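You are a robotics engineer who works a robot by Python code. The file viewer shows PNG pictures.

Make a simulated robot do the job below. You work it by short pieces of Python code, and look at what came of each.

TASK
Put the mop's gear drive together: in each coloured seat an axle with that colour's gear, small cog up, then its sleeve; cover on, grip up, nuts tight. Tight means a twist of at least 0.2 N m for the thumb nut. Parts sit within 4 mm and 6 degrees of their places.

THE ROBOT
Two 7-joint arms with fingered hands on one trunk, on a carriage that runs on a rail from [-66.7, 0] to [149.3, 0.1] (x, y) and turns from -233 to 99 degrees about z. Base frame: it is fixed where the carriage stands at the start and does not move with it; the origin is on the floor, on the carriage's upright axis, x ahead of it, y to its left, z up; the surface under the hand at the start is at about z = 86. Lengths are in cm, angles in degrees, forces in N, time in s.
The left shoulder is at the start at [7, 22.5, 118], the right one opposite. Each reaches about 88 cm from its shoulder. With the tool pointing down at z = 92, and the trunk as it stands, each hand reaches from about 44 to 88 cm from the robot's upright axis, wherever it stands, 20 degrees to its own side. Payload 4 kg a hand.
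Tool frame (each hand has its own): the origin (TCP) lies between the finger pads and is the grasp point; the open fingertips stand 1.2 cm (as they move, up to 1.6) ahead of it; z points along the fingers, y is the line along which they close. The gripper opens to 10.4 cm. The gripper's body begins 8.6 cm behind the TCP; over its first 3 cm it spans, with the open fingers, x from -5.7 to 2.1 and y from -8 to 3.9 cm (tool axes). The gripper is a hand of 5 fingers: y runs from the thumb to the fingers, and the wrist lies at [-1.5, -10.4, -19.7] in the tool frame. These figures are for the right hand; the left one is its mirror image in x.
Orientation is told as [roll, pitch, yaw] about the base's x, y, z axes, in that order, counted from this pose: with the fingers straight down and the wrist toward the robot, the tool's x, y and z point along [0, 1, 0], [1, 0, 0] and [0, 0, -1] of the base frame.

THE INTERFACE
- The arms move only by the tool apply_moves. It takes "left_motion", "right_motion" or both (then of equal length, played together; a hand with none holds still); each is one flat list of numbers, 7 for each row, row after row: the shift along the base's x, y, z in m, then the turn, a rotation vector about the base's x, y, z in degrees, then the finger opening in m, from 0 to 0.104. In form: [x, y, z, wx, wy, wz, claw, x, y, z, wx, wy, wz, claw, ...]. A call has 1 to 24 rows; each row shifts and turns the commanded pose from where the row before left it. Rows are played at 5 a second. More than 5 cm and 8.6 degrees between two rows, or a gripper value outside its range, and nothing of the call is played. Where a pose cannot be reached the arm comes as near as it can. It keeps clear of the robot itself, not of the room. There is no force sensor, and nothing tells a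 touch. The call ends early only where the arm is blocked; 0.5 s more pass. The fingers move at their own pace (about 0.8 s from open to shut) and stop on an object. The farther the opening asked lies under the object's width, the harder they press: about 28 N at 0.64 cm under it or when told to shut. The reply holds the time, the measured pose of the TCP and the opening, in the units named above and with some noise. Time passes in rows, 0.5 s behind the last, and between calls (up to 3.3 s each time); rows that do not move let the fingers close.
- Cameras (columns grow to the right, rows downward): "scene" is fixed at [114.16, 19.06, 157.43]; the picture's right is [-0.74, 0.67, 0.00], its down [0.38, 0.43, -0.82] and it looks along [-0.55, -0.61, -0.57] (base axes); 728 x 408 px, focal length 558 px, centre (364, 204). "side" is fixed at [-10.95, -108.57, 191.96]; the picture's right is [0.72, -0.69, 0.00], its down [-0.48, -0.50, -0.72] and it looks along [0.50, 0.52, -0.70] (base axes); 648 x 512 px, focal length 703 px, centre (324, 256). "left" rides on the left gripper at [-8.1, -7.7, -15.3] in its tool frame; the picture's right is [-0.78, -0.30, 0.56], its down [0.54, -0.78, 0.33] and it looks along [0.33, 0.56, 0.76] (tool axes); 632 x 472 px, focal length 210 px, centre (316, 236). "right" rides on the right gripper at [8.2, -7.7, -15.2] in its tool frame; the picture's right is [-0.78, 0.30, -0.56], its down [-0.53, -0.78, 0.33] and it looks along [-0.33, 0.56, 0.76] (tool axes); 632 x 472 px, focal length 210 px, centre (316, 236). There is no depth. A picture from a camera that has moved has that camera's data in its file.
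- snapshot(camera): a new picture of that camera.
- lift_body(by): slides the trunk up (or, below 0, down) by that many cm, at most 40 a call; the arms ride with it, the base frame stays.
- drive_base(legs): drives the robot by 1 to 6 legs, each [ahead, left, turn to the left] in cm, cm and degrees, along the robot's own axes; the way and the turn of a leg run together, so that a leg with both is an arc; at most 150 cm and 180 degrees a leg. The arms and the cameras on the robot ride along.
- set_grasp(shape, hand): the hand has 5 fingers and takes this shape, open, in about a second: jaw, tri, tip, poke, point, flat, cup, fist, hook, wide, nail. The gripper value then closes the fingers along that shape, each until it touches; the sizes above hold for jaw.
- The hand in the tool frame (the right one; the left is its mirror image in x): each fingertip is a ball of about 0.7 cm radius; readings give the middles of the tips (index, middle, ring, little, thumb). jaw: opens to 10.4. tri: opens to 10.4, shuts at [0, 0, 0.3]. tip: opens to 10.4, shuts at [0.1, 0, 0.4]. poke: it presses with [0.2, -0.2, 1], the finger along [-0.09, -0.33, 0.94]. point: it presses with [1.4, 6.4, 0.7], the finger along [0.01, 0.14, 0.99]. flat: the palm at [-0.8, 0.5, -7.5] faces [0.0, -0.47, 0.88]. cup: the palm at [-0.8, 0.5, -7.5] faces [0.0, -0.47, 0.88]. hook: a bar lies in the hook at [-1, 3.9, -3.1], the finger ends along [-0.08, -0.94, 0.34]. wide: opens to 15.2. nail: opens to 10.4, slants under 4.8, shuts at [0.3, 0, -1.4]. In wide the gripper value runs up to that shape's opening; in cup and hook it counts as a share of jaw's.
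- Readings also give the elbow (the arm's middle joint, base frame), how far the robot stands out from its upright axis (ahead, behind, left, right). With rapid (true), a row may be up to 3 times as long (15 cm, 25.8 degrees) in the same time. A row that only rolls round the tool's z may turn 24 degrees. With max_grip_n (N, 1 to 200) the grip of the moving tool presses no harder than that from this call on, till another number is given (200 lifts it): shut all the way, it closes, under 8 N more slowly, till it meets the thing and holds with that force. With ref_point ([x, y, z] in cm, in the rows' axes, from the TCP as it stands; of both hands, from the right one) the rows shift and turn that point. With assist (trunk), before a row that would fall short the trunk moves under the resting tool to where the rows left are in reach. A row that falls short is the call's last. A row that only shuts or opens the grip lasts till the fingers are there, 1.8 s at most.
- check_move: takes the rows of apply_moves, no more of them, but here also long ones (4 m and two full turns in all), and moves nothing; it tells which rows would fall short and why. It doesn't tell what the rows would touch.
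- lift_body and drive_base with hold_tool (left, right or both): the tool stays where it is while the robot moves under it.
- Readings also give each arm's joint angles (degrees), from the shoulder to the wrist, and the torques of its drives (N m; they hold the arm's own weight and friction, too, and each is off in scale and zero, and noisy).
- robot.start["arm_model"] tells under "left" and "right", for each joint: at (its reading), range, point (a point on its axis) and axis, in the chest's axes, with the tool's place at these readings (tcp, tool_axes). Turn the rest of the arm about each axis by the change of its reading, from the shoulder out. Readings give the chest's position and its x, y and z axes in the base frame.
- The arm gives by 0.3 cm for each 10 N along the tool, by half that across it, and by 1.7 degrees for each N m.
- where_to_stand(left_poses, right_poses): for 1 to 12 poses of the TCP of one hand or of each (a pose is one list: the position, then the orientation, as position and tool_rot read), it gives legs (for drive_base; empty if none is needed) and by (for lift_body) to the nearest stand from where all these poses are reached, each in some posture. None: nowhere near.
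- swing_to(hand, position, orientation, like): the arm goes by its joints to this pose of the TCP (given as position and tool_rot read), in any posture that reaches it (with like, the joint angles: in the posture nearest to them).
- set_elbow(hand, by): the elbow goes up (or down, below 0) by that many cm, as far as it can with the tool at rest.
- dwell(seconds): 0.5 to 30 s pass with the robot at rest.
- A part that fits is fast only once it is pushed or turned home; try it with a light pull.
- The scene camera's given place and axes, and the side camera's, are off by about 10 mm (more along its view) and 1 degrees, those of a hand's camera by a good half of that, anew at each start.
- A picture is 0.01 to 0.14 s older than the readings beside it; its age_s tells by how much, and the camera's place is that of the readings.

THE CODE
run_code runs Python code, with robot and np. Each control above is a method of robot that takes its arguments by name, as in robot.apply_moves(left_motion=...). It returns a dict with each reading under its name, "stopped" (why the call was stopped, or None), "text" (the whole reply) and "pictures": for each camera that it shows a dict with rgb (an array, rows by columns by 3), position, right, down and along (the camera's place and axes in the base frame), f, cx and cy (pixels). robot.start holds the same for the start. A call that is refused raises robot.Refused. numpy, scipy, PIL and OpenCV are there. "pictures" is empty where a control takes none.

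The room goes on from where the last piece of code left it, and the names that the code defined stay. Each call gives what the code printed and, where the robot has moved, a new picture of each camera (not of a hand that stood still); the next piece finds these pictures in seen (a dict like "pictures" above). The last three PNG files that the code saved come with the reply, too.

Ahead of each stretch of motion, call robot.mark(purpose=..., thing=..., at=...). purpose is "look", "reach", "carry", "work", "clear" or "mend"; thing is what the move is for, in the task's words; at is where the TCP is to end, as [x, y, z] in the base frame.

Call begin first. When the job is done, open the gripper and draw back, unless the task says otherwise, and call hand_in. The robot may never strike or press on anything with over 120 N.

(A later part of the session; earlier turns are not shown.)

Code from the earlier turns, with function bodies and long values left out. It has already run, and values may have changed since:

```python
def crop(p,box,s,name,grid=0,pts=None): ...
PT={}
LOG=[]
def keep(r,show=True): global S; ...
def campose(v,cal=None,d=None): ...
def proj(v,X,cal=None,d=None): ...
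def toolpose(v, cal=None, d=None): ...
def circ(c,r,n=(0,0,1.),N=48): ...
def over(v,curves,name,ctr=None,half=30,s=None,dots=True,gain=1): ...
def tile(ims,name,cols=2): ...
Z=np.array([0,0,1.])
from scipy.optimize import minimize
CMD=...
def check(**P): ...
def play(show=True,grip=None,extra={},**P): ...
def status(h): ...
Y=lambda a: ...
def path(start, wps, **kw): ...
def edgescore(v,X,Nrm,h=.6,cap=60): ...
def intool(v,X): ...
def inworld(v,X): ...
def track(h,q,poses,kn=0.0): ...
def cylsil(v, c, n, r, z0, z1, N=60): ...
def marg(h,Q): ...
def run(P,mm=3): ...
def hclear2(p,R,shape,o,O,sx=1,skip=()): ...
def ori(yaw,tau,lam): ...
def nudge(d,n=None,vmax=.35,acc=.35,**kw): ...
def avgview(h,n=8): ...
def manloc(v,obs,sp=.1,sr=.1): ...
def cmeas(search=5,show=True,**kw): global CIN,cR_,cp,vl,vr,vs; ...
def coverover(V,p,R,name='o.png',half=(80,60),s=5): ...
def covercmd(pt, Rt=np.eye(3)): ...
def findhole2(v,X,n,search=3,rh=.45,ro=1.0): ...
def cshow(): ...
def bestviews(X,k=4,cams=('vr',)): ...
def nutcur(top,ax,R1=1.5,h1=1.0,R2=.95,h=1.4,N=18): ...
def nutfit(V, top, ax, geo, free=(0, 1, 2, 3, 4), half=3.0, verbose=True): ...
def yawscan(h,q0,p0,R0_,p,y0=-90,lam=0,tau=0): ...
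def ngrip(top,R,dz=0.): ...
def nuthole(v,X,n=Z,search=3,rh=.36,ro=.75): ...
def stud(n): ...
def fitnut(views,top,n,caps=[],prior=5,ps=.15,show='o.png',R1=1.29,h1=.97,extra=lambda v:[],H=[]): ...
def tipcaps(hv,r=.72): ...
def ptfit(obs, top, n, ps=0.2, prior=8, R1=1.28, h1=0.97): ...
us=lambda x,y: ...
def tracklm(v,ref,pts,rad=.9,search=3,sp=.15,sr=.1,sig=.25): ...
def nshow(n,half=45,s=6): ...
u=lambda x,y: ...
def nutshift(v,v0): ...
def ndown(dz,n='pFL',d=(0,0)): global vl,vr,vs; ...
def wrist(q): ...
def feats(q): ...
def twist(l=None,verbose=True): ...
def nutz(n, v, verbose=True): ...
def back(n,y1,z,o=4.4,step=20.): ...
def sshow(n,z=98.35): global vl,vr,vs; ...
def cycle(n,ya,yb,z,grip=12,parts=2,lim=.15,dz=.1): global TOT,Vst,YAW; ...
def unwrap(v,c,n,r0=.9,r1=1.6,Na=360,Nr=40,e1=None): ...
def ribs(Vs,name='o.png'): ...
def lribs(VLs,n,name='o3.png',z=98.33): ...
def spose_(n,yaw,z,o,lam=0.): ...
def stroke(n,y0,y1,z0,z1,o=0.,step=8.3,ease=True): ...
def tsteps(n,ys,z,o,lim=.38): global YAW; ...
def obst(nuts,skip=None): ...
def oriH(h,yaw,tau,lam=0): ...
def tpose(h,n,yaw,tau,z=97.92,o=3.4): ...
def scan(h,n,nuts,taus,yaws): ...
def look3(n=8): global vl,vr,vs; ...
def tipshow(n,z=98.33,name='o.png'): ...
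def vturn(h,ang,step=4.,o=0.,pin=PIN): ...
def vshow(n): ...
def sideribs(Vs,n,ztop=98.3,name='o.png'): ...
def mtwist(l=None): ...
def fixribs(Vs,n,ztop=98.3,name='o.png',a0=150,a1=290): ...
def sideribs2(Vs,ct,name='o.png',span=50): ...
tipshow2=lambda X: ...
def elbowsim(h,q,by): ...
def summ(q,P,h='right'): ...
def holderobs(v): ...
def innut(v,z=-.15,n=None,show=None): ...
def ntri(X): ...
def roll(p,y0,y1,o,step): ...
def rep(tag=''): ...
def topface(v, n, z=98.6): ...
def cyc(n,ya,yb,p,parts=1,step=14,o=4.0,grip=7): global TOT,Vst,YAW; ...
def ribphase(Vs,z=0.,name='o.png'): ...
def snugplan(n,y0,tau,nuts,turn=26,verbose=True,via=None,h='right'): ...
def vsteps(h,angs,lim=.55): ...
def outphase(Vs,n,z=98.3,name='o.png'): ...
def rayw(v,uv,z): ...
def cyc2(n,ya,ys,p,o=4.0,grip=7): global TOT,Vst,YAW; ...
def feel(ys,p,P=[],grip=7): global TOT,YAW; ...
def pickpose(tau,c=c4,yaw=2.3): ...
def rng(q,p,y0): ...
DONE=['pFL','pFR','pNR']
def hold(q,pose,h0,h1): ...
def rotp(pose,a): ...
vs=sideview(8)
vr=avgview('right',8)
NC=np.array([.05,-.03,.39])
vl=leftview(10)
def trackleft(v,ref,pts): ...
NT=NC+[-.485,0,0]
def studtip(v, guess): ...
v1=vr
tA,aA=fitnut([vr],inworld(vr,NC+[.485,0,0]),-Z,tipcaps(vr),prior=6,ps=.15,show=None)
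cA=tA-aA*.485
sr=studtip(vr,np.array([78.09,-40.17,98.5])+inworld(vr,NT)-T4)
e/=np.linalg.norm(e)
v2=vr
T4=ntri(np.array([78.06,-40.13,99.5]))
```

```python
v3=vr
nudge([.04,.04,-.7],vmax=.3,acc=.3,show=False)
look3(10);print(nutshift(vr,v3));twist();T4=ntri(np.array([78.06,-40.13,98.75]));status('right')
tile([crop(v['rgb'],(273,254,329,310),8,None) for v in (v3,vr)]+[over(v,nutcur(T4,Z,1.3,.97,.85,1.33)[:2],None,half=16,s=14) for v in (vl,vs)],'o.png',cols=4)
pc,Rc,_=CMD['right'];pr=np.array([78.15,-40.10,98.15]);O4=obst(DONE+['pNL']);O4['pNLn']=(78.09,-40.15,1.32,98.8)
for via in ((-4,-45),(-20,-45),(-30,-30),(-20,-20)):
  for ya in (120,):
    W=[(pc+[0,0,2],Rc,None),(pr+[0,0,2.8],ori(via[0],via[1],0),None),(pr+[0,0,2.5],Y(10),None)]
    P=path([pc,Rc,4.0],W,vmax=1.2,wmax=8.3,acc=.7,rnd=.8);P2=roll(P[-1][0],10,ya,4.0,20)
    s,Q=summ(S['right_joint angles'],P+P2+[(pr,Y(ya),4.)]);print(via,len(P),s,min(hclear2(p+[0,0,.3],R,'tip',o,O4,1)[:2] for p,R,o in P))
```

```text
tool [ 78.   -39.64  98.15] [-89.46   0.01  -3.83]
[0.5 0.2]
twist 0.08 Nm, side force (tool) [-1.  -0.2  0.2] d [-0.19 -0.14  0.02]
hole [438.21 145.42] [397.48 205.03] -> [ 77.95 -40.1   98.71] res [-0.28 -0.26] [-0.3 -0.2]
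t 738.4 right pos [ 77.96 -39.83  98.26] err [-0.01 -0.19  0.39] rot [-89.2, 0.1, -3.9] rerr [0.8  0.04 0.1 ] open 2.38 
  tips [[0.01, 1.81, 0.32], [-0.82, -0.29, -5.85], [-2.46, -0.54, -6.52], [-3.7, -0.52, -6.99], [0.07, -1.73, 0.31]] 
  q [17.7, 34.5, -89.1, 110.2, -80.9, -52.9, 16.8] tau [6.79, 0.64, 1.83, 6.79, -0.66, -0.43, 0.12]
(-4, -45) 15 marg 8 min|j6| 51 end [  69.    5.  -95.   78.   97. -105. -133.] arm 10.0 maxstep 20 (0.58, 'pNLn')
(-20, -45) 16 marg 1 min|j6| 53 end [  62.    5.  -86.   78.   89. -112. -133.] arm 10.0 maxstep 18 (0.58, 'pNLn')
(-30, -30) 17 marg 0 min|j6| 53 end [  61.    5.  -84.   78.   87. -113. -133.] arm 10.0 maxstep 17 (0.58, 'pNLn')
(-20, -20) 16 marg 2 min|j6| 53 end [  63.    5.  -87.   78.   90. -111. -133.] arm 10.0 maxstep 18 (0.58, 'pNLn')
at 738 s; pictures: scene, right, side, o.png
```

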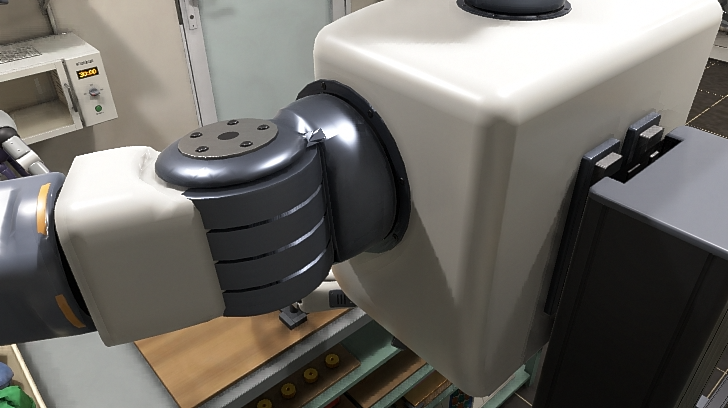

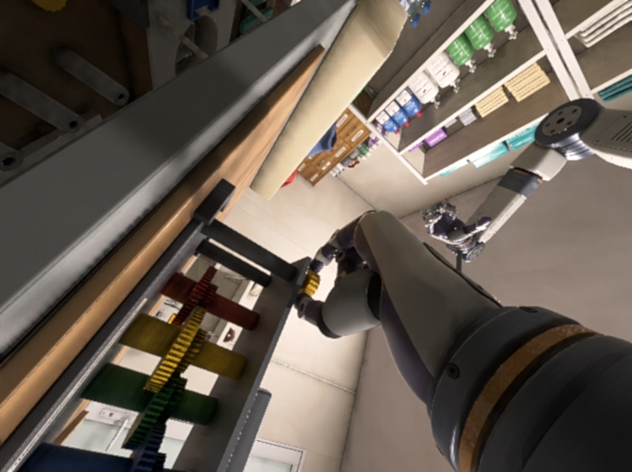

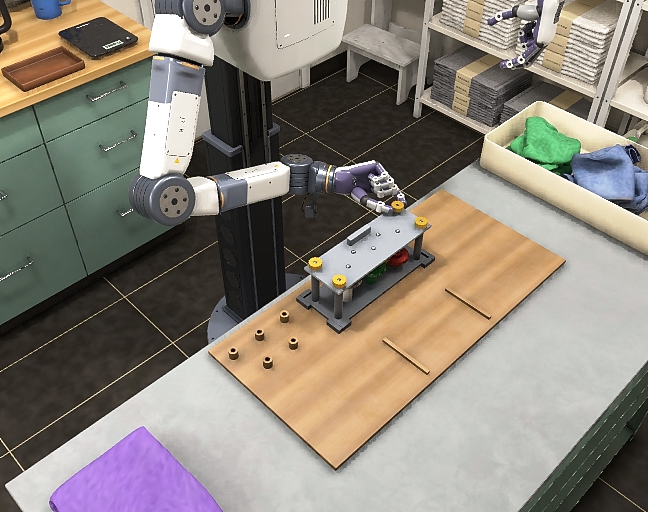

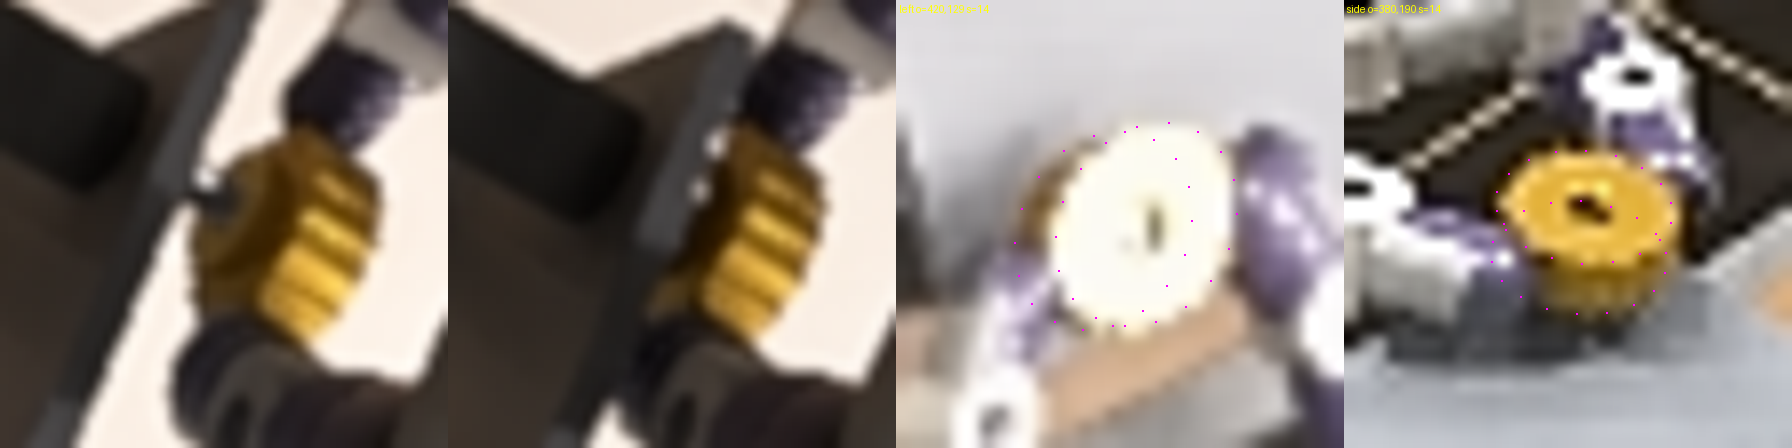

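```python
PT['pNL']=np.array([78.07,-40.15,98.5])
W=[(pc+[0,0,1.8],Rc,None),(pr+[0,0,2.4],ori(-4,-45,0),None),(pr+[0,0,1.6],Y(10),None)]
P=path([pc,Rc,4.0],W,vmax=1.2,wmax=8.3,acc=.7,rnd=.8,vend=1.0)
robot.mark(purpose="reach",thing="thumb nut",at=[78.07,-40.15,98.55])
play(right=[(pc,Rc,4.0)],show=False)
if run(P):
    for ya in (120,115,110,100):
        P2=roll(P[-1][0],10,ya,4.0,20);Q=track('right',S['right_joint angles'],P2)
        if marg('right',Q)>4: break
    print(ya);run(P2)
look3();top=np.array([78.07,-40.15,98.75]);uv=nuthole(vr,top)[0];X=rayw(vr,uv,98.75);print(X,intool(vr,X));tipshow('pNL',98.75)
```

```text
14 [ 58.  35. -83. 108.  82. -55. -34.] marg 14.1 j2 39 clear 11.7 every row is in reach
t 743.0 right pos [ 78.2  -40.32 100.34] err [ 0.05 -0.22  0.59] rot [0.4, 0.0, 9.7] rerr [ 0.39  0.07 -0.3 ] open 4.13 
  tips [[-0.03, 2.77, 0.4], [-0.76, -0.4, -4.79], [-2.54, -0.69, -5.66], [-3.56, -0.76, -6.25], [0.05, -2.74, 0.34]] 
  q [58.0, 34.7, -81.3, 107.8, 82.3, -56.5, -34.3] tau [16.02, 0.49, 6.42, 2.9, 0.55, 0.39, 0.14]
120
7 [  71.    6.  -95.   80.   99. -106. -132.] marg 9.1 j2 33 clear 10.8 every row is in reach
t 745.6 right pos [ 78.14 -40.07 100.11] err [-0.01  0.03  0.36] rot [0.4, 0.0, 119.7] rerr [-0.2   0.35 -0.3 ] open 4.13 
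  tips [[-0.03, 2.77, 0.4], [-0.76, -0.4, -4.79], [-2.54, -0.69, -5.66], [-3.56, -0.76, -6.25], [0.05, -2.74, 0.34]] 
  q [72.5, 5.5, -96.6, 79.8, 101.0, -104.7, -131.5] tau [18.6, -2.71, 5.75, 0.24, 0.55, -0.38, 0.15]
tool [ 78.28 -40.06 100.08] [  0.3    0.05 119.72]
[ 78.03 -40.29  98.75] [ 0.32 -0.08  1.33]
at 746 s; pictures: scene, right, side, o.png
```

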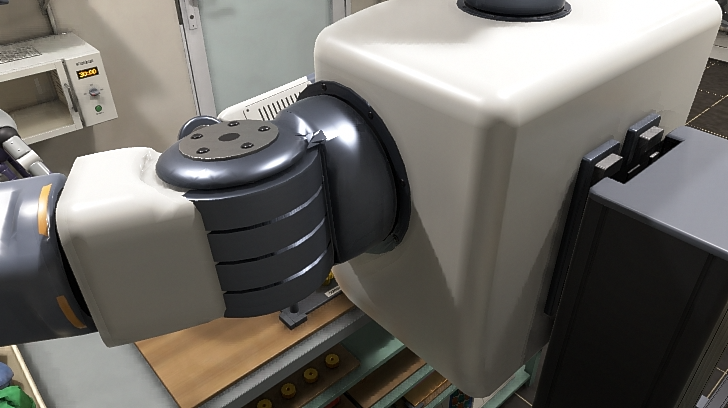

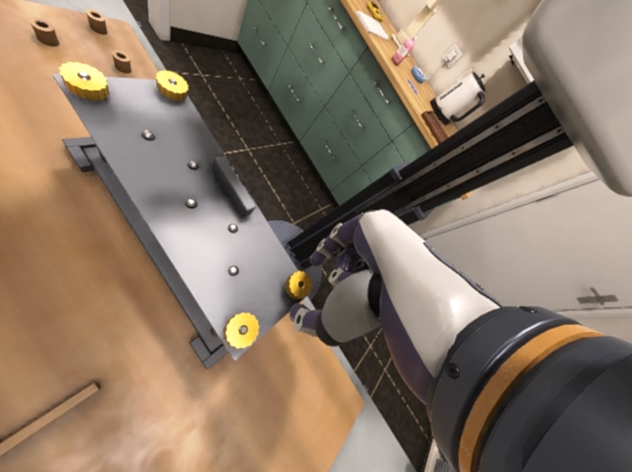

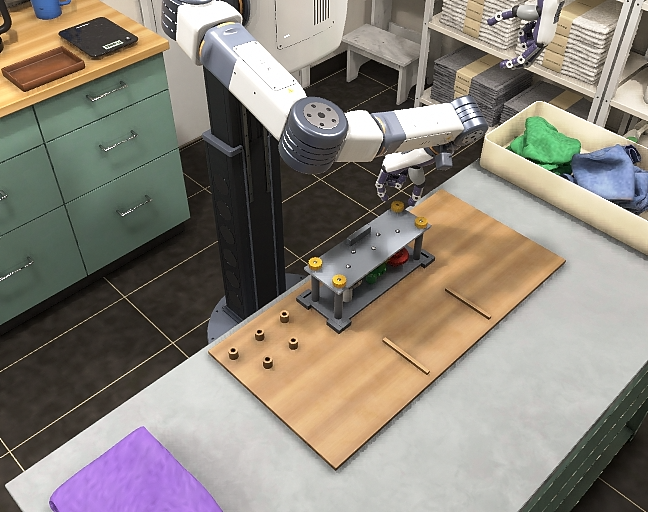

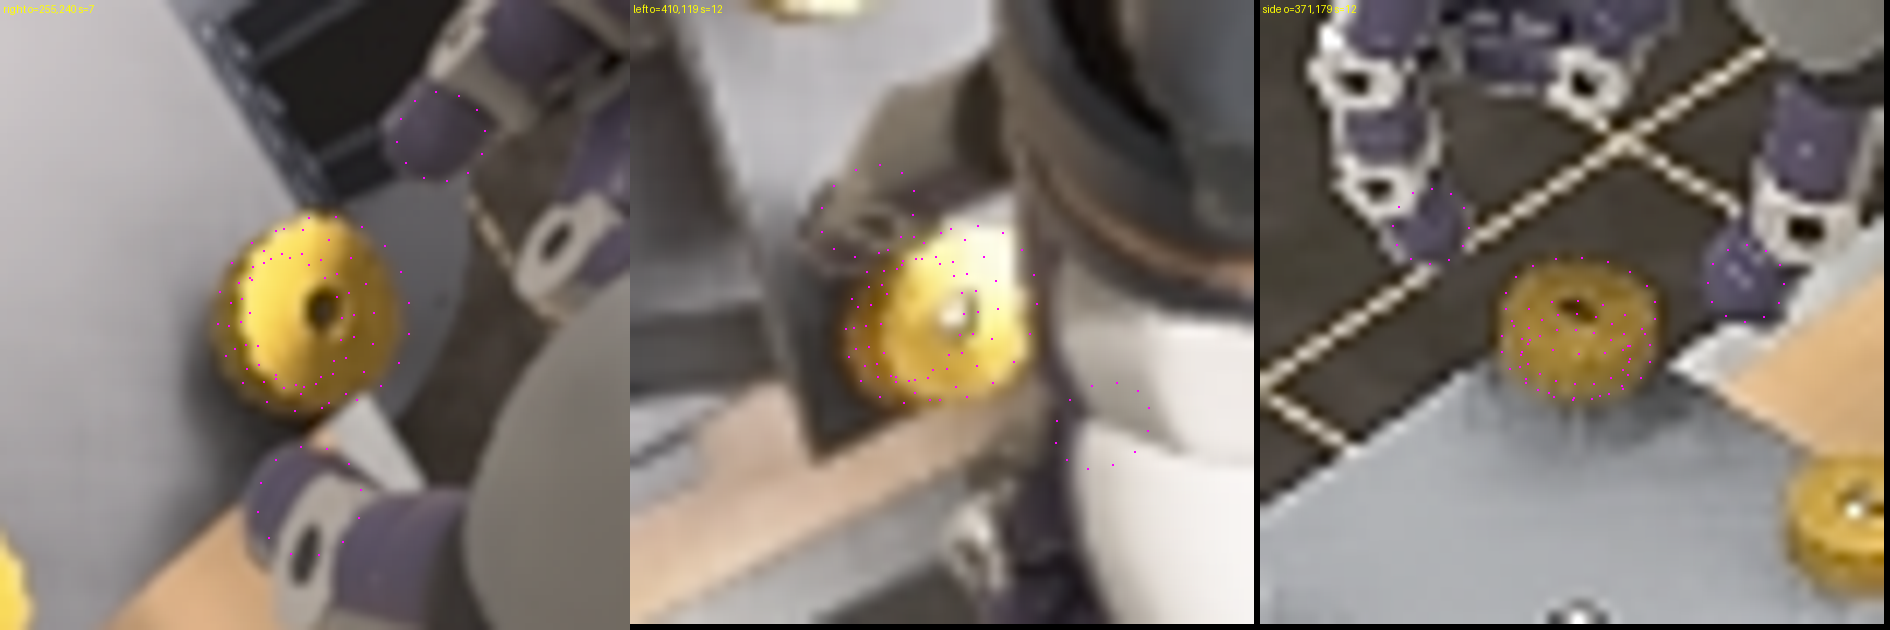

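```python
t,a=fitnut([vr],top,Z,tipcaps(vr),prior=.5,ps=.3,show=None);X=rayw(vr,proj(vr,t),98.75);print(X,X-vr['tp'],intool(vr,X),t-vr['tp'])
v_=dict(vr);ob=holderobs(v_)+[(np.array([*PT[n][:2],98.35]),nuthole(v_,np.array([*PT[n][:2],98.35]))[0],.8) for n in DONE]+[(top,proj(vr,t),.5)];manloc(v_,ob)
for l in LOG:
    if 395<l['time_s']<480 and 'cmd' in l: print(np.round(l['right_tool_rot'][2]),(np.array(l['right_position'])-l['cmd']['right'][0]).round(2),l['cmd']['right'][0],end=' | ')
```

```text
nut top [ 78.07 -40.14  98.44] bottom [ 78.07 -40.14  97.11] lean [ 0.   -0.04] [(48, 22)] score -85.1
[ 78.02 -40.32  98.75] [-0.26 -0.26 -1.33] [ 0.35 -0.09  1.33] [-0.21 -0.08 -1.64]
[[0.18, 0.32], [0.09, 0.21], [-12.85, -4.95], [0.36, 0.14], [0.1, 0.21], [0.77, 0.16], [0.3, 0.36], [0.14, -0.07]] d [ 0.14 -0.04  0.   -0.01 -0.01  0.05] tool [ 78.32 -39.95 100.16] [  0.34   0.04 119.68] off [0.17 0.15 0.41]
110.0 [-0.14 -0.    0.01] [ 78.26 -46.7   98.6 ] | 4.0 [ 0.07 -0.12  0.08] [ 78.03 -46.61  98.52] | -100.0 [-0.21 -0.21  0.09] [ 78.18 -46.41  98.46] | 110.0 [-0.06 -0.15 -0.1 ] [ 78.26 -46.7   98.55] | 5.0 [-0.02 -0.22 -0.04] [ 78.03 -46.61  98.5 ] | -100.0 [-0.25 -0.12 -0.01] [ 78.18 -46.41  98.45] | -116.0 [-0.22 -0.07  0.  ] [ 78.22 -46.42  98.45] | 100.0 [-0.07 -0.06  0.1 ] [ 78.24 -46.71  98.45] | 30.0 [ 0.   -0.18  0.1 ] [ 78.07 -46.67  98.43] | -40.0 [-0.15 -0.04  0.19] [ 78.05 -46.49  98.41] | -110.0 [0.02 0.06 0.13] [ 78.2  -46.41  98.39] | 129.0 [-0.09 -0.04  0.09] [ 78.3  -46.66  98.38] | 9.0 [ 0.09 -0.03  0.14] [ 78.04 -46.62  98.36] | -111.0 [-0.1  -0.17  0.23] [ 78.2  -46.41  98.35] | 130.0 [-0.   -0.11  0.11] [ 78.3  -46.66  98.38] | 50.0 [-0.18 -0.05  0.26] [ 78.11 -46.7   98.38] | -31.0 [-0.14  0.01  0.18] [ 78.04 -46.52  98.38] | -110.0 [-0.11 -0.19  0.14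] [ 78.2  -46.41  98.38] | 130.0 [-0.05  0.05  0.2 ] [ 78.3  -46.66  98.22] | 50.0 [ 0.06 -0.11  0.29] [ 78.11 -46.7   98.22] | -31.0 [-0.26 -0.27  0.21] [ 78.04 -46.52  98.22] | -110.0 [0.07 0.   0.33] [ 78.2  -46.41  98.22] |
at 746 s; pictures: none, as the robot has not moved
```

```python
pr=np.array([77.96,-40.22,98.17])
P=path(CMD['right'],[(pr,Y(120),None)],vmax=.8,acc=.5)+[(pr,Y(120),0.)]
play(right=P,show=False,grip=7);rep('closed');v4=avgview('right',6);v4['tp'],v4['tR']=toolpose(v4);print(innut(v4))
robot.mark(purpose="work",thing="thumb nut",at=[78.07,-40.15,98.5])
YAW=120;TOT=0;Vst=[v4]
print(summ(S['right_joint angles'],roll(pr,120,-105,0,14))[0])
ok=feel([10,-105],pr);print(ok)
for v in Vst[1:]: v['tp'],v['tR']=toolpose(v);print(innut(v),v['tp']-pr)
sshow('pNL',98.7)
```

```text
closed t 748.5 pos [78.05, -40.13, 98.64] q [71, 5, -97, 78, 100, -104, -133] [[0.11, 1.69, 0.45], [0.01, -1.82, 0.25]] 2.05 twist -0.02 Nm, side force (tool) [ 0.6 -0.3  0.1] d [-0.15 -0.06  0.  ]
nut top [ 78.22 -40.17  98.47] bottom [ 78.21 -40.17  97.14] lean [0.28 0.15] [(29, 15)] score -51.6
(array([ 0.05, -0.04, -0.15]), array([311.89, 282.95]))
marg 5 min|j6| 46 end [  35.   16.  -76.  117.    1. -110.   88.] arm 9.2 maxstep 22
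total 110 t 750.8 pos [78.09, -40.15, 98.63] q [62, 35, -89, 106, 85, -50, -35] [[0.0, 1.55, 0.4], [0.07, -1.95, 0.31]] 2.05 twist -0.02 Nm, side force (tool) [ 0.5  0.4 -0.2] d [0.12 0.01 0.  ]
total 225 t 753.2 pos [78.06, -40.28, 98.41] q [34, 16, -74, 118, 0, -110, 88] [[0.0, 1.55, 0.4], [-0.01, -1.9, 0.22]] 2.11 twist 0.07 Nm, side force (tool) [ 0.5 -0.7  0.3] d [0.13 0.08 0.06]
True
nut top [ 78.14 -40.37  98.26] bottom [ 78.14 -40.36  96.93] lean [ 0.07 -0.32] [(29, 17)] score -53.4
(array([ 0.05, -0.1 , -0.15]), array([311.71, 283.51])) [ 0.1  -0.02  0.31]
nut top [ 77.95 -40.2   98.69] bottom [ 77.96 -40.21  97.36] lean [-0.33  0.41] [(31, 16)] score -58.4
(array([ 0.04, -0.02, -0.15]), array([312.01, 282.85])) [-0.09 -0.    0.33]
top 98.76
at 753 s; pictures: scene, right, side, o.png
```

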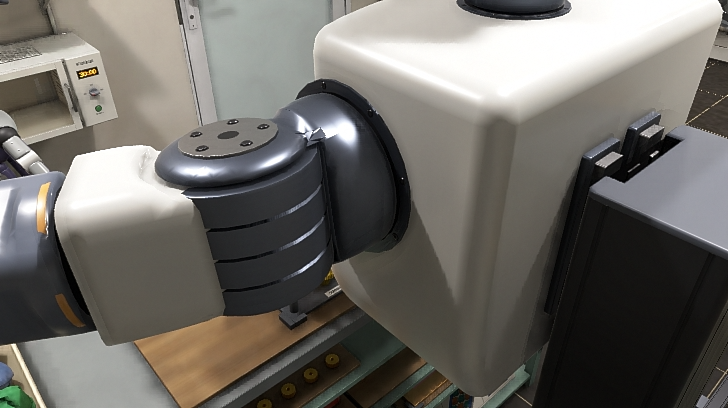

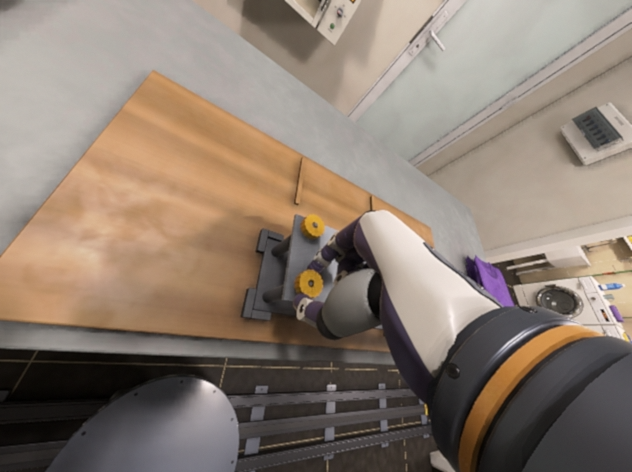

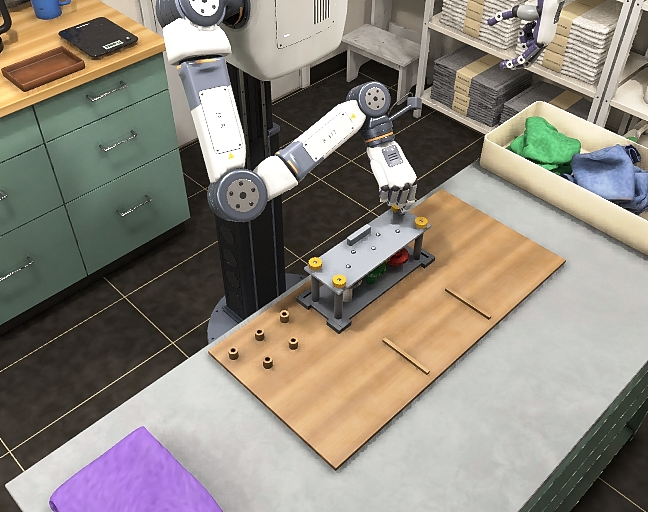

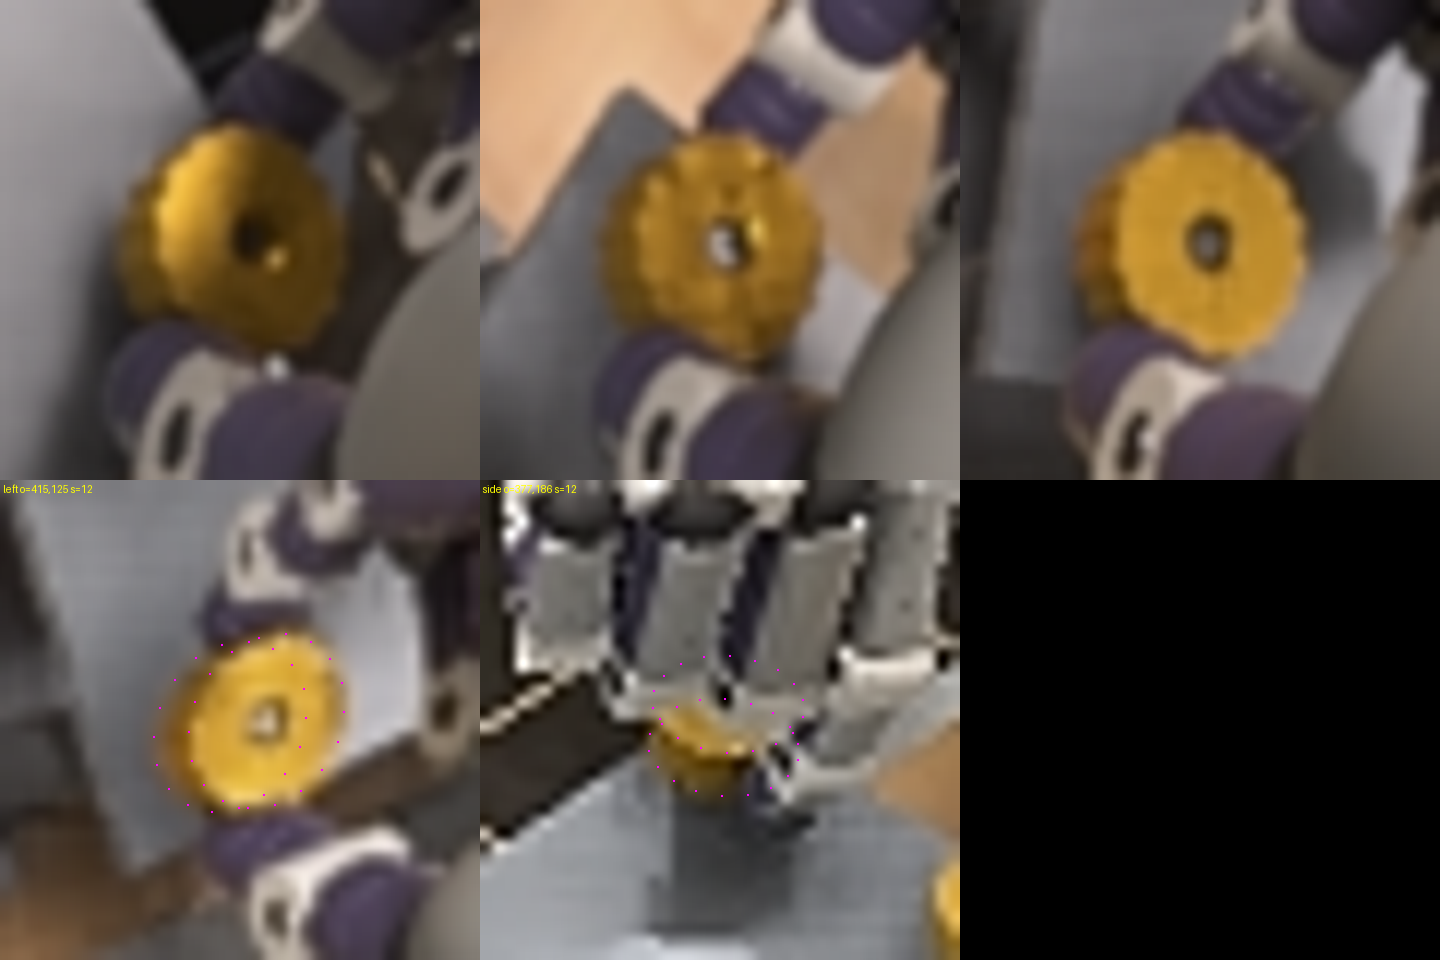

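```python
for k in range(2):
    ok=cyc('pNL',125,-105,np.array([77.99,-40.19,98.13-.02*k]))
    if not ok: break
print(ok,TOT);sshow('pNL',98.55)
```

```text
total 455 t 762.8 pos [77.97, -40.32, 98.47] q [39, 18, -79, 118, 4, -110, 93] [[0.03, 1.69, 0.4], [0.06, -1.93, 0.27]] 2.12 twist 0.05 Nm, side force (tool) [ 1.5 -0.2 -0. ] d [-0.02  0.31  0.09]
total 685 t 773.0 pos [78.04, -40.25, 98.53] q [46, 18, -85, 118, 11, -109, 100] [[0.08, 1.7, 0.39], [-0.06, -1.85, 0.38]] 1.97 twist -0.06 Nm, side force (tool) [ 0.7  0.9 -0.5] d [-0.25  0.16 -0.01]
True 685.0
top 98.66
at 773 s; pictures: scene, side, o.png
```

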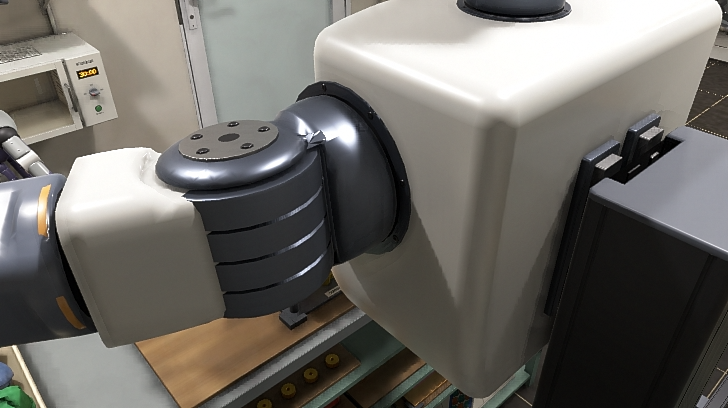

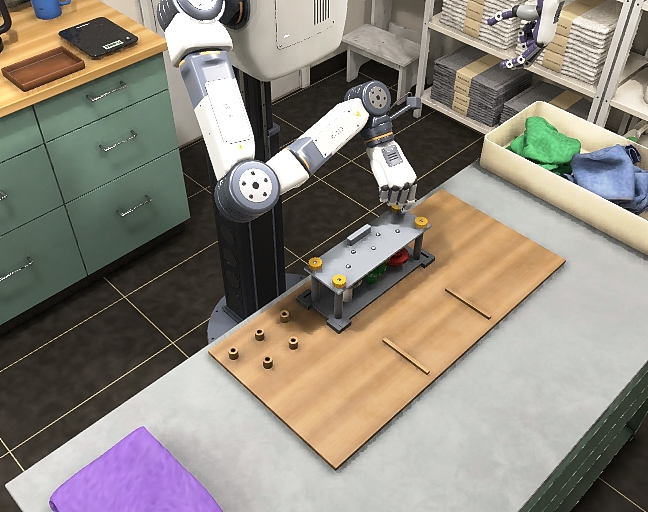

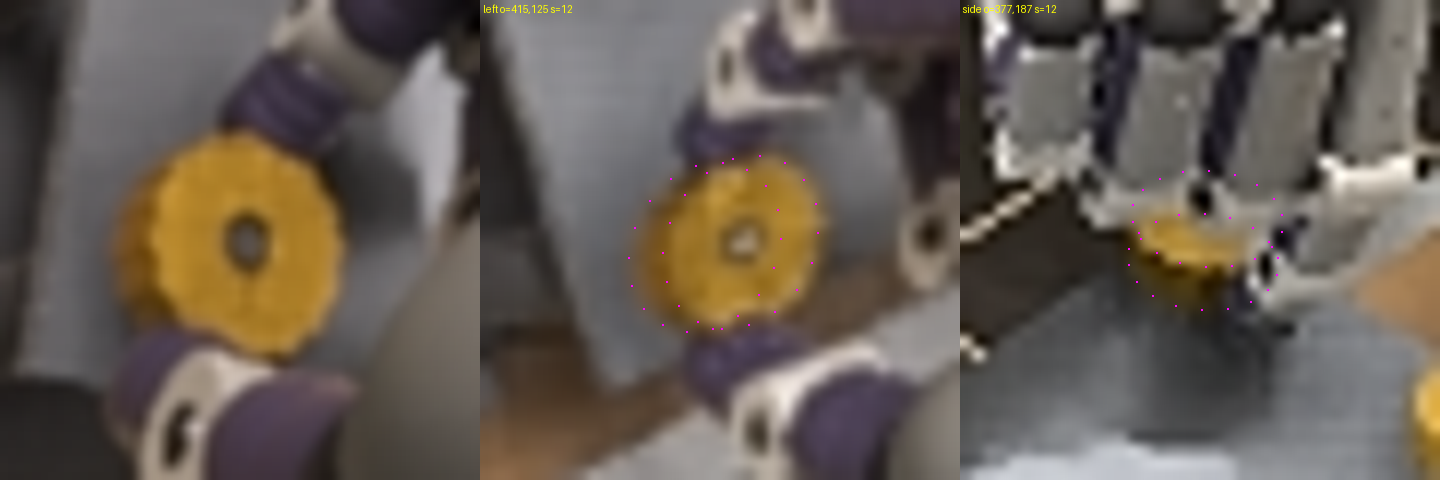

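```python
for k,z_ in enumerate((98.08,98.05,98.03)):
    ok=cyc('pNL',125,-105,np.array([77.99,-40.19,z_]),parts=1 if k<2 else 2)
    if not ok: break
print(ok,TOT);sshow('pNL',98.4)
```

```text
margin 0.0 9.707183942743953
False 685.0
top 98.66
at 773 s; pictures: o.png
```

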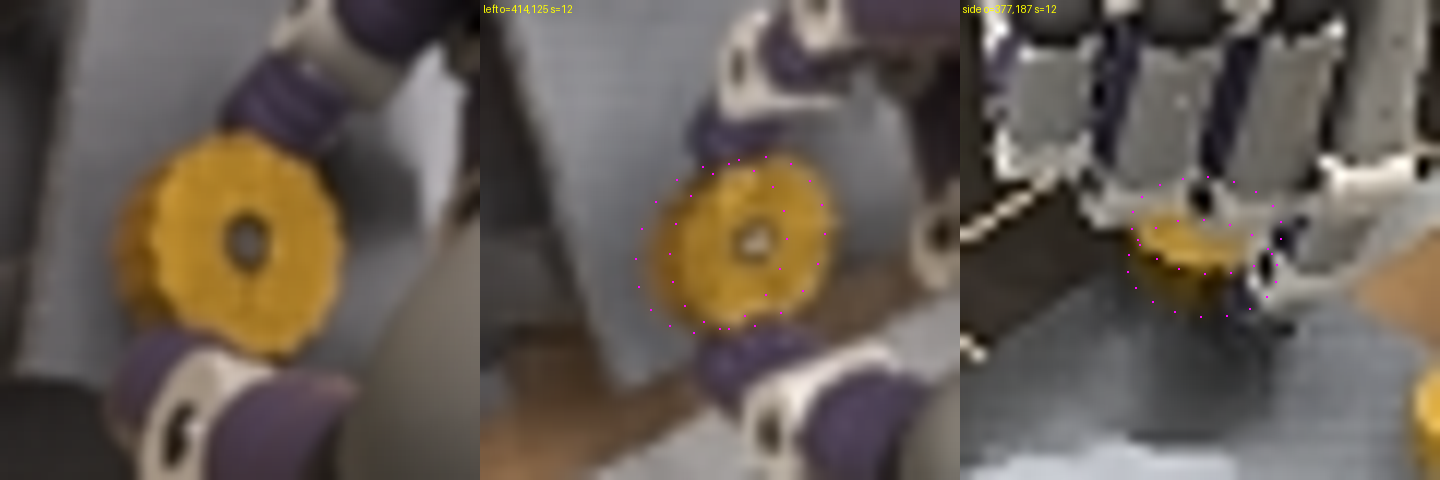

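```python
p=CMD['right'][0];PP=roll(p,-105,125,4,20)+roll(p,125,-105,0,14)
print(S['right_elbow'],[ (l['time_s'],np.round(l['right_joint angles']).tolist(),l['right_elbow']) for l in LOG[-8:]])
for by in(0,-2,-4,-6):
    q=elbowsim('right',S['right_joint angles'],by) if by else np.array(S['right_joint angles'])
    s,Q=summ(q,PP);print(by,q.round(),s,Q[12].round())
s,Q=summ(S['right_joint angles'],PP);print(Q[:14].round())
print(check(right=roll(p,-105,125,4,20)))
```

```text
[47.1, -30.65, 113.79] [(745.6, [72.0, 6.0, -97.0, 80.0, 101.0, -105.0, -132.0], [54.92, -39.46, 126.6]), (748.5, [71.0, 5.0, -97.0, 78.0, 100.0, -104.0, -133.0], [54.96, -39.16, 125.8]), (750.8, [62.0, 35.0, -89.0, 106.0, 85.0, -50.0, -35.0], [38.39, -32.38, 123.76]), (753.2, [34.0, 16.0, -74.0, 118.0, -0.0, -110.0, 88.0], [48.34, -25.84, 109.46]), (758.8, [75.0, 4.0, -103.0, 78.0, 102.0, -102.0, -137.0], [56.03, -39.68, 127.79]), (762.8, [39.0, 18.0, -79.0, 118.0, 4.0, -110.0, 93.0], [47.74, -28.08, 111.41]), (769.0, [77.0, 3.0, -106.0, 78.0, 105.0, -99.0, -138.0], [56.1, -40.35, 129.04]), (773.0, [46.0, 18.0, -85.0, 118.0, 11.0, -109.0, 100.0], [47.1, -30.65, 113.79])]
0 [  46.   18.  -85.  118.   11. -109.  100.] marg 0 min|j6| 10 end [ 151.  -23. -147.  135.  164.   42.   45.] arm 9.2 maxstep 45 [  84.    1. -116.   78.  114.  -91. -141.]
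-2 [  40.   18.  -80.  119.    6. -110.   95.] marg 8 min|j6| 22 end [  53.   18.  -93.  117.   17. -107.  107.] arm 9.2 maxstep 36 [  80.    2. -111.   78.  109.  -95. -140.]
-4 [  35.   17.  -75.  119.    1. -110.   88.] marg 6 min|j6| 33 end [  46.   18.  -86.  117.   11. -109.  101.] arm 9.2 maxstep 31 [  77.    3. -107.   78.  105.  -98. -139.]
-6 [  28.   15.  -69.  119.   -5. -110.   81.] marg 5 min|j6| 42 end [  39.   17.  -79.  117.    4. -110.   93.] arm 9.2 maxstep 28 [  73.    4. -101.   78.  100. -102. -138.]
[[  47.   21.  -88.  120.   11. -102.   94.]
 [  52.   28.  -91.  123.   15.  -87.   81.]
 [  56.   33.  -94.  123.   21.  -70.   66.]
 [  63.   36.  -98.  121.   32.  -53.   47.]
 [  72.   36. -106.  116.   51.  -38.   23.]
 [  84.   31. -119.  110.   82.  -26.  -13.]
 [  89.   26. -123.  103.  118.  -29.  -58.]
 [  84.   24. -116.   95.  123.  -47.  -79.]
 [  82.   19. -113.   88.  124.  -61.  -95.]
 [  82.   13. -113.   83.  124.  -73. -109.]
 [  82.    8. -114.   79.  121.  -82. -122.]
 [  83.    3. -115.   78.  117.  -89. -135.]
 [  84.    1. -116.   78.  114.  -91. -141.]
 [  83.    2. -115.   78.  116.  -90. -137.]]
every row is in reach
right fingertips at the last pose, as now bent (base frame): [[77.1, -38.8, 98.1], [78.9, -39.9, 104.4], [80.4, -39.1, 105.1], [81.5, -38.6, 105.5], [79.1, -41.7, 98.2]]
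at 773 s; pictures: scene, side
```

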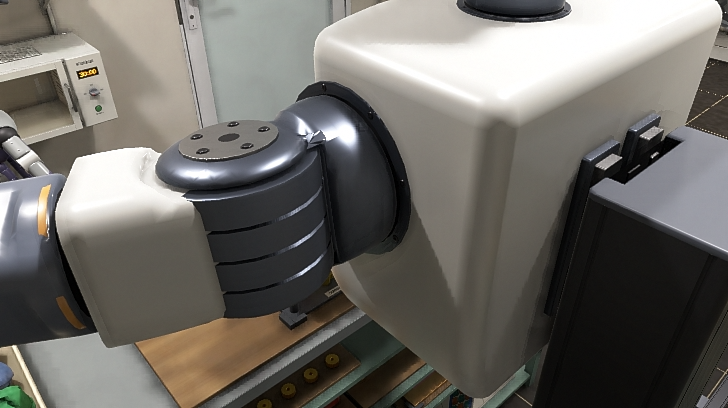

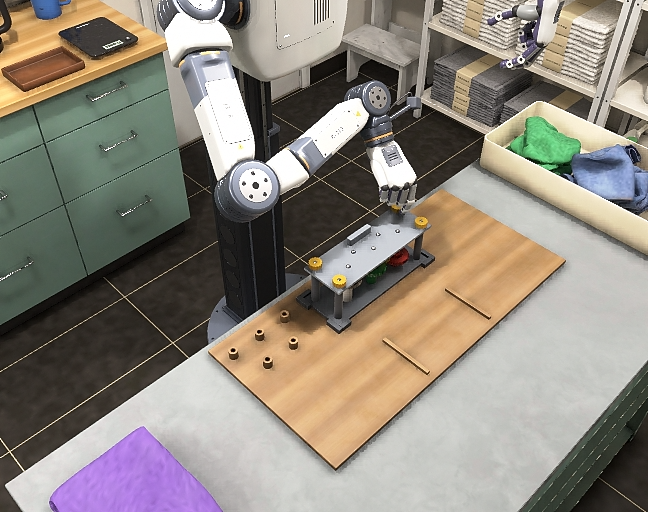

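```python
pc,Rc,_=CMD['right'];play(right=[(pc,Rc,4.0)],show=False)
r=keep(robot.set_elbow(hand='right',by=-7),False);print(r['stopped'],S['right_elbow'],S['right_joint angles'],np.array(S['right_position'])-pc)
def cyc3(ya,ys,p,o=4.0,grip=7):
    global YAW,TOT,Vst
    pc,Rc,oc=CMD['right'];P=([(pc,Rc,o)] if oc!=o else [])+roll(pc,YAW,ya,o,20)+[(p,Y(ya),o),(p,Y(ya),0.)]
    Q=track('right',S['right_joint angles'],P+roll(p,ya,ys[-1],0,14));mg=marg('right',Q)
    if mg<2.5 or np.abs(Q[:,5]).min()<15: print('margin',mg,np.abs(Q[:,5]).min());return False
    Vst=[];YAW=ya;play(right=P,show=False,grip=grip)
    return feel(ys,p,[],grip)
for k,z_ in enumerate((98.08,98.05,98.03)):
    ok=cyc3(125,[-103] if k<2 else [10,-103],np.array([77.99,-40.19,z_]));print(S['right_elbow'])
    if not ok: break
print(ok,TOT);sshow('pNL',98.4)
```

```text
None [49.89, -21.74, 106.68] [25.2, 13.0, -66.0, 118.2, -8.8, -109.8, 77.3] [ 0.11 -0.04  0.49]
total 913 t 784.4 pos [78.05, -40.26, 98.59] q [36, 17, -76, 119, 2, -109, 88] [[0.03, 1.67, 0.39], [-0.04, -1.77, 0.34]] 1.98 twist 0.03 Nm, side force (tool) [-0.1  0.1 -0. ] d [-0.03 -0.04  0.02]
[47.6, -26.77, 110.42]
total 1141 t 794.2 pos [78.04, -40.14, 98.34] q [42, 19, -82, 119, 7, -108, 94] [[-0.01, 1.71, 0.39], [0.01, -1.78, 0.28]] 2.25 twist -0.02 Nm, side force (tool) [-0.1 -0.5  0.3] d [ 0.14 -0.01 -0.03]
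[47.13, -29.06, 112.46]
total 1256 t 802.7 pos [78.07, -40.15, 98.32] q [79, 32, -110, 106, 95, -35, -35] [[-0.01, 1.71, 0.39], [-0.04, -1.8, 0.3]] 2.2 twist -0.04 Nm, side force (tool) [-0.7  0.6 -0.3] d [-0.06  0.21 -0.05]
total 1369 t 805.0 pos [78.05, -40.2, 98.34] q [47, 19, -87, 119, 11, -108, 100] [[-0.01, 1.71, 0.39], [0.06, -1.92, 0.33]] 2.18 twist 0.04 Nm, side force (tool) [ 0.1  0.9 -0.5] d [-0.24 -0.05  0.05]
[46.94, -31.14, 114.85]
True 1369.0
top 98.48
at 805 s; pictures: scene, side, o.png
```

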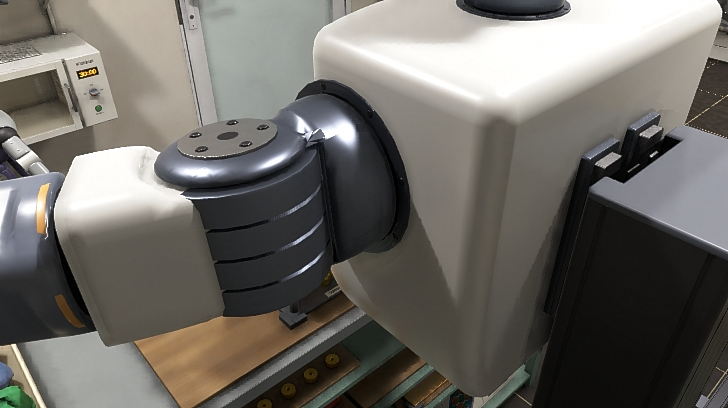

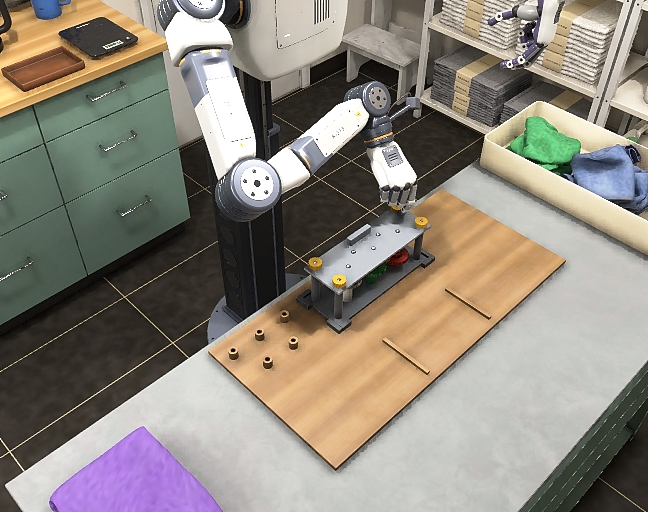

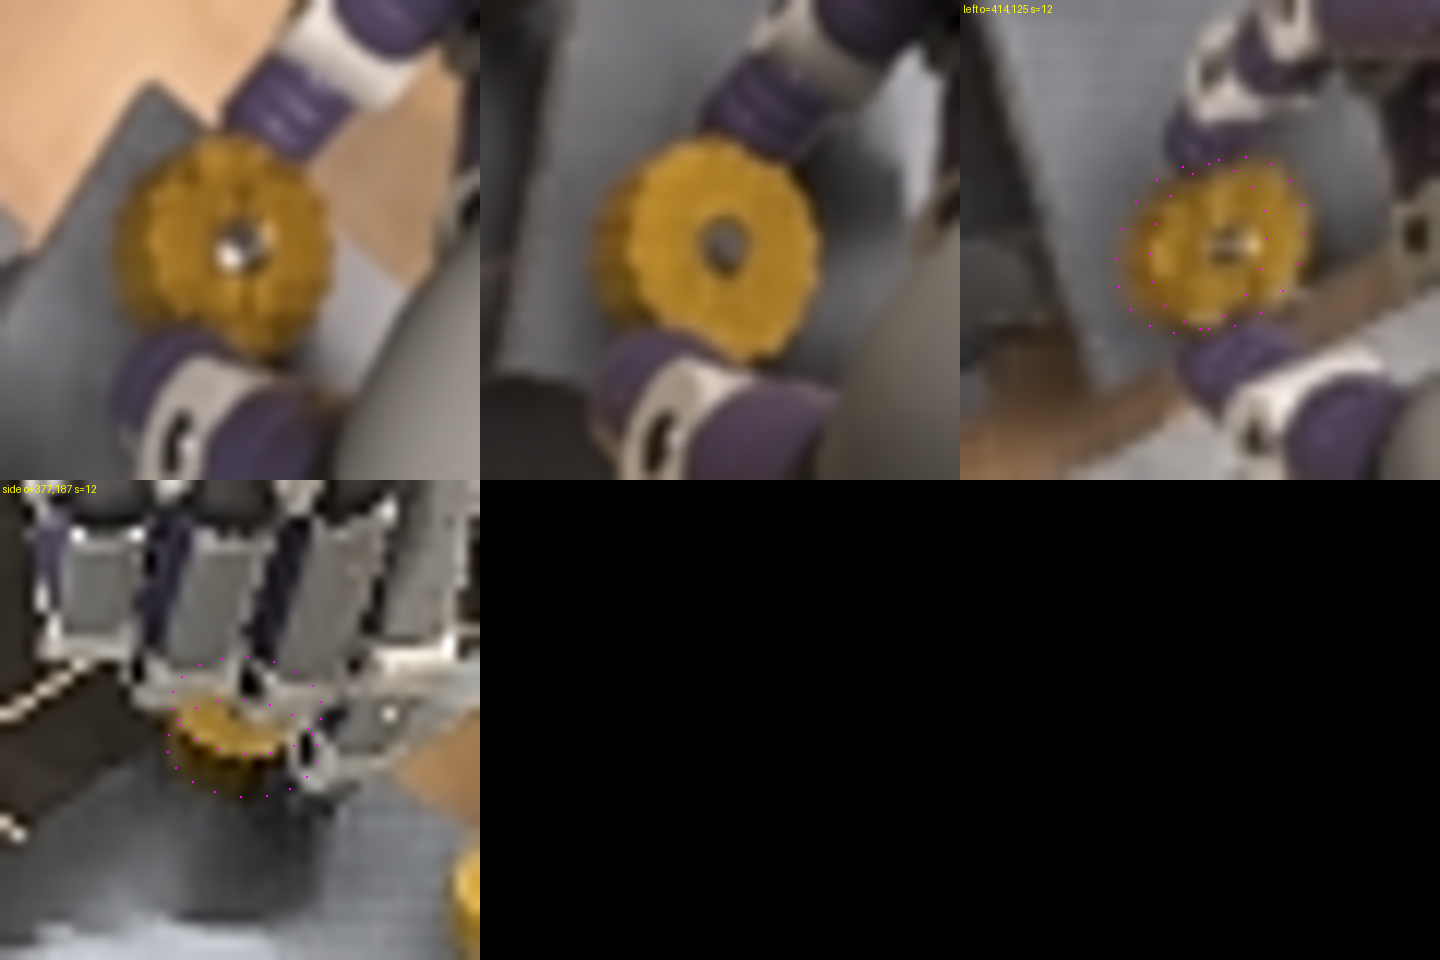

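```python
pc,Rc,_=CMD['right'];play(right=[(pc,Rc,4.0)],show=False)
r=keep(robot.set_elbow(hand='right',by=-7),False);print(r['stopped'],S['right_elbow'])
ok=cyc3(125,[45,20,0,-20,-40,-60,-80,-100],np.array([77.99,-40.19,98.02]),grip=8)
print(ok,TOT,YAW);sshow('pNL',98.33);ribphase(Vst,name='p.png')
```

```text
None [48.61, -24.06, 108.47]
total 1449 t 814.2 pos [78.03, -40.29, 98.48] q [66, 26, -90, 92, 104, -69, -75] [[-0.01, 1.66, 0.4], [0.02, -1.87, 0.3]] 2.03 twist 0.02 Nm, side force (tool) [ 0.2 -1.3  0.6] d [-0.28 -0.12  0.  ]
total 1474 t 815.3 pos [78.04, -40.33, 98.47] q [65, 33, -91, 102, 94, -54, -49] [[-0.01, 1.66, 0.4], [0.02, -1.87, 0.3]] 2.03 twist -0.08 Nm, side force (tool) [ 1.  -0.8  0.3] d [-0.   -0.33 -0.04]
total 1494 t 816.3 pos [78.03, -40.34, 98.47] q [63, 36, -92, 110, 76, -46, -19] [[-0.01, 1.66, 0.4], [0.05, -1.94, 0.24]] 1.99 twist 0.05 Nm, side force (tool) [-0.6 -1.5  0.8] d [-0.21 -0.32 -0.01]
total 1514 t 817.4 pos [78.01, -40.33, 98.45] q [57, 38, -88, 116, 52, -48, 12] [[-0.01, 1.66, 0.4], [0.05, -1.94, 0.24]] 1.99 twist -0.04 Nm, side force (tool) [-0.5 -1.2  0.6] d [-0.05 -0.31 -0.07]
total 1534 t 819.0 pos [78.04, -40.29, 98.4] q [50, 36, -83, 121, 32, -61, 38] [[0.13, 1.6, 0.38], [0.04, -1.93, 0.2]] 2.09 twist -0.04 Nm, side force (tool) [-0.1 -0.8  0.4] d [ 0.09 -0.14 -0.05]
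total 1554 t 820.1 pos [78.0, -40.27, 98.44] q [44, 32, -80, 124, 18, -75, 58] [[0.13, 1.6, 0.38], [0.04, -1.93, 0.2]] 2.09 twist 0.01 Nm, side force (tool) [-0.7 -0.5  0.3] d [ 0.01 -0.2  -0.03]
total 1574 t 821.1 pos [78.04, -40.25, 98.42] q [40, 26, -79, 123, 9, -91, 73] [[0.13, 1.6, 0.38], [-0.04, -1.9, 0.19]] 2.09 twist 0.09 Nm, side force (tool) [-1.  -1.3  0.7] d [ 0.24 -0.35  0.01]
total 1594 t 822.1 pos [77.92, -40.28, 98.47] q [36, 18, -76, 119, 3, -107, 86] [[0.13, 1.6, 0.38], [-0.14, -1.92, 0.17]] 2.04 twist 0.16 Nm, side force (tool) [-1.5 -1.3  0.8] d [ 0.28 -0.45  0.05]
False 1594.0 -100
top 98.5
-1.2(0.104) 1.6(0.031) centre 0.12 -0.20 phase -0.6
-0.2(0.030) -0.9(0.041) centre 0.12 -0.20 phase -0.6
3.4(0.053) 3.6(0.046) centre 0.08 -0.20 phase 3.5
4.9(0.040) 0.5(0.055) centre 0.12 -0.16 phase 2.3
1.7(0.011) -0.8(0.047) centre 0.20 -0.12 phase -0.3
4.8(0.092) 9.0(0.043) centre 0.16 -0.20 phase 6.1
-8.3(0.112) -7.8(0.030) centre 0.08 -0.16 phase -8.2
0.7(0.055) 2.6(0.024) centre 0.12 -0.20 phase 1.3
at 822 s; pictures: scene, right, side, o.png, p.png
```

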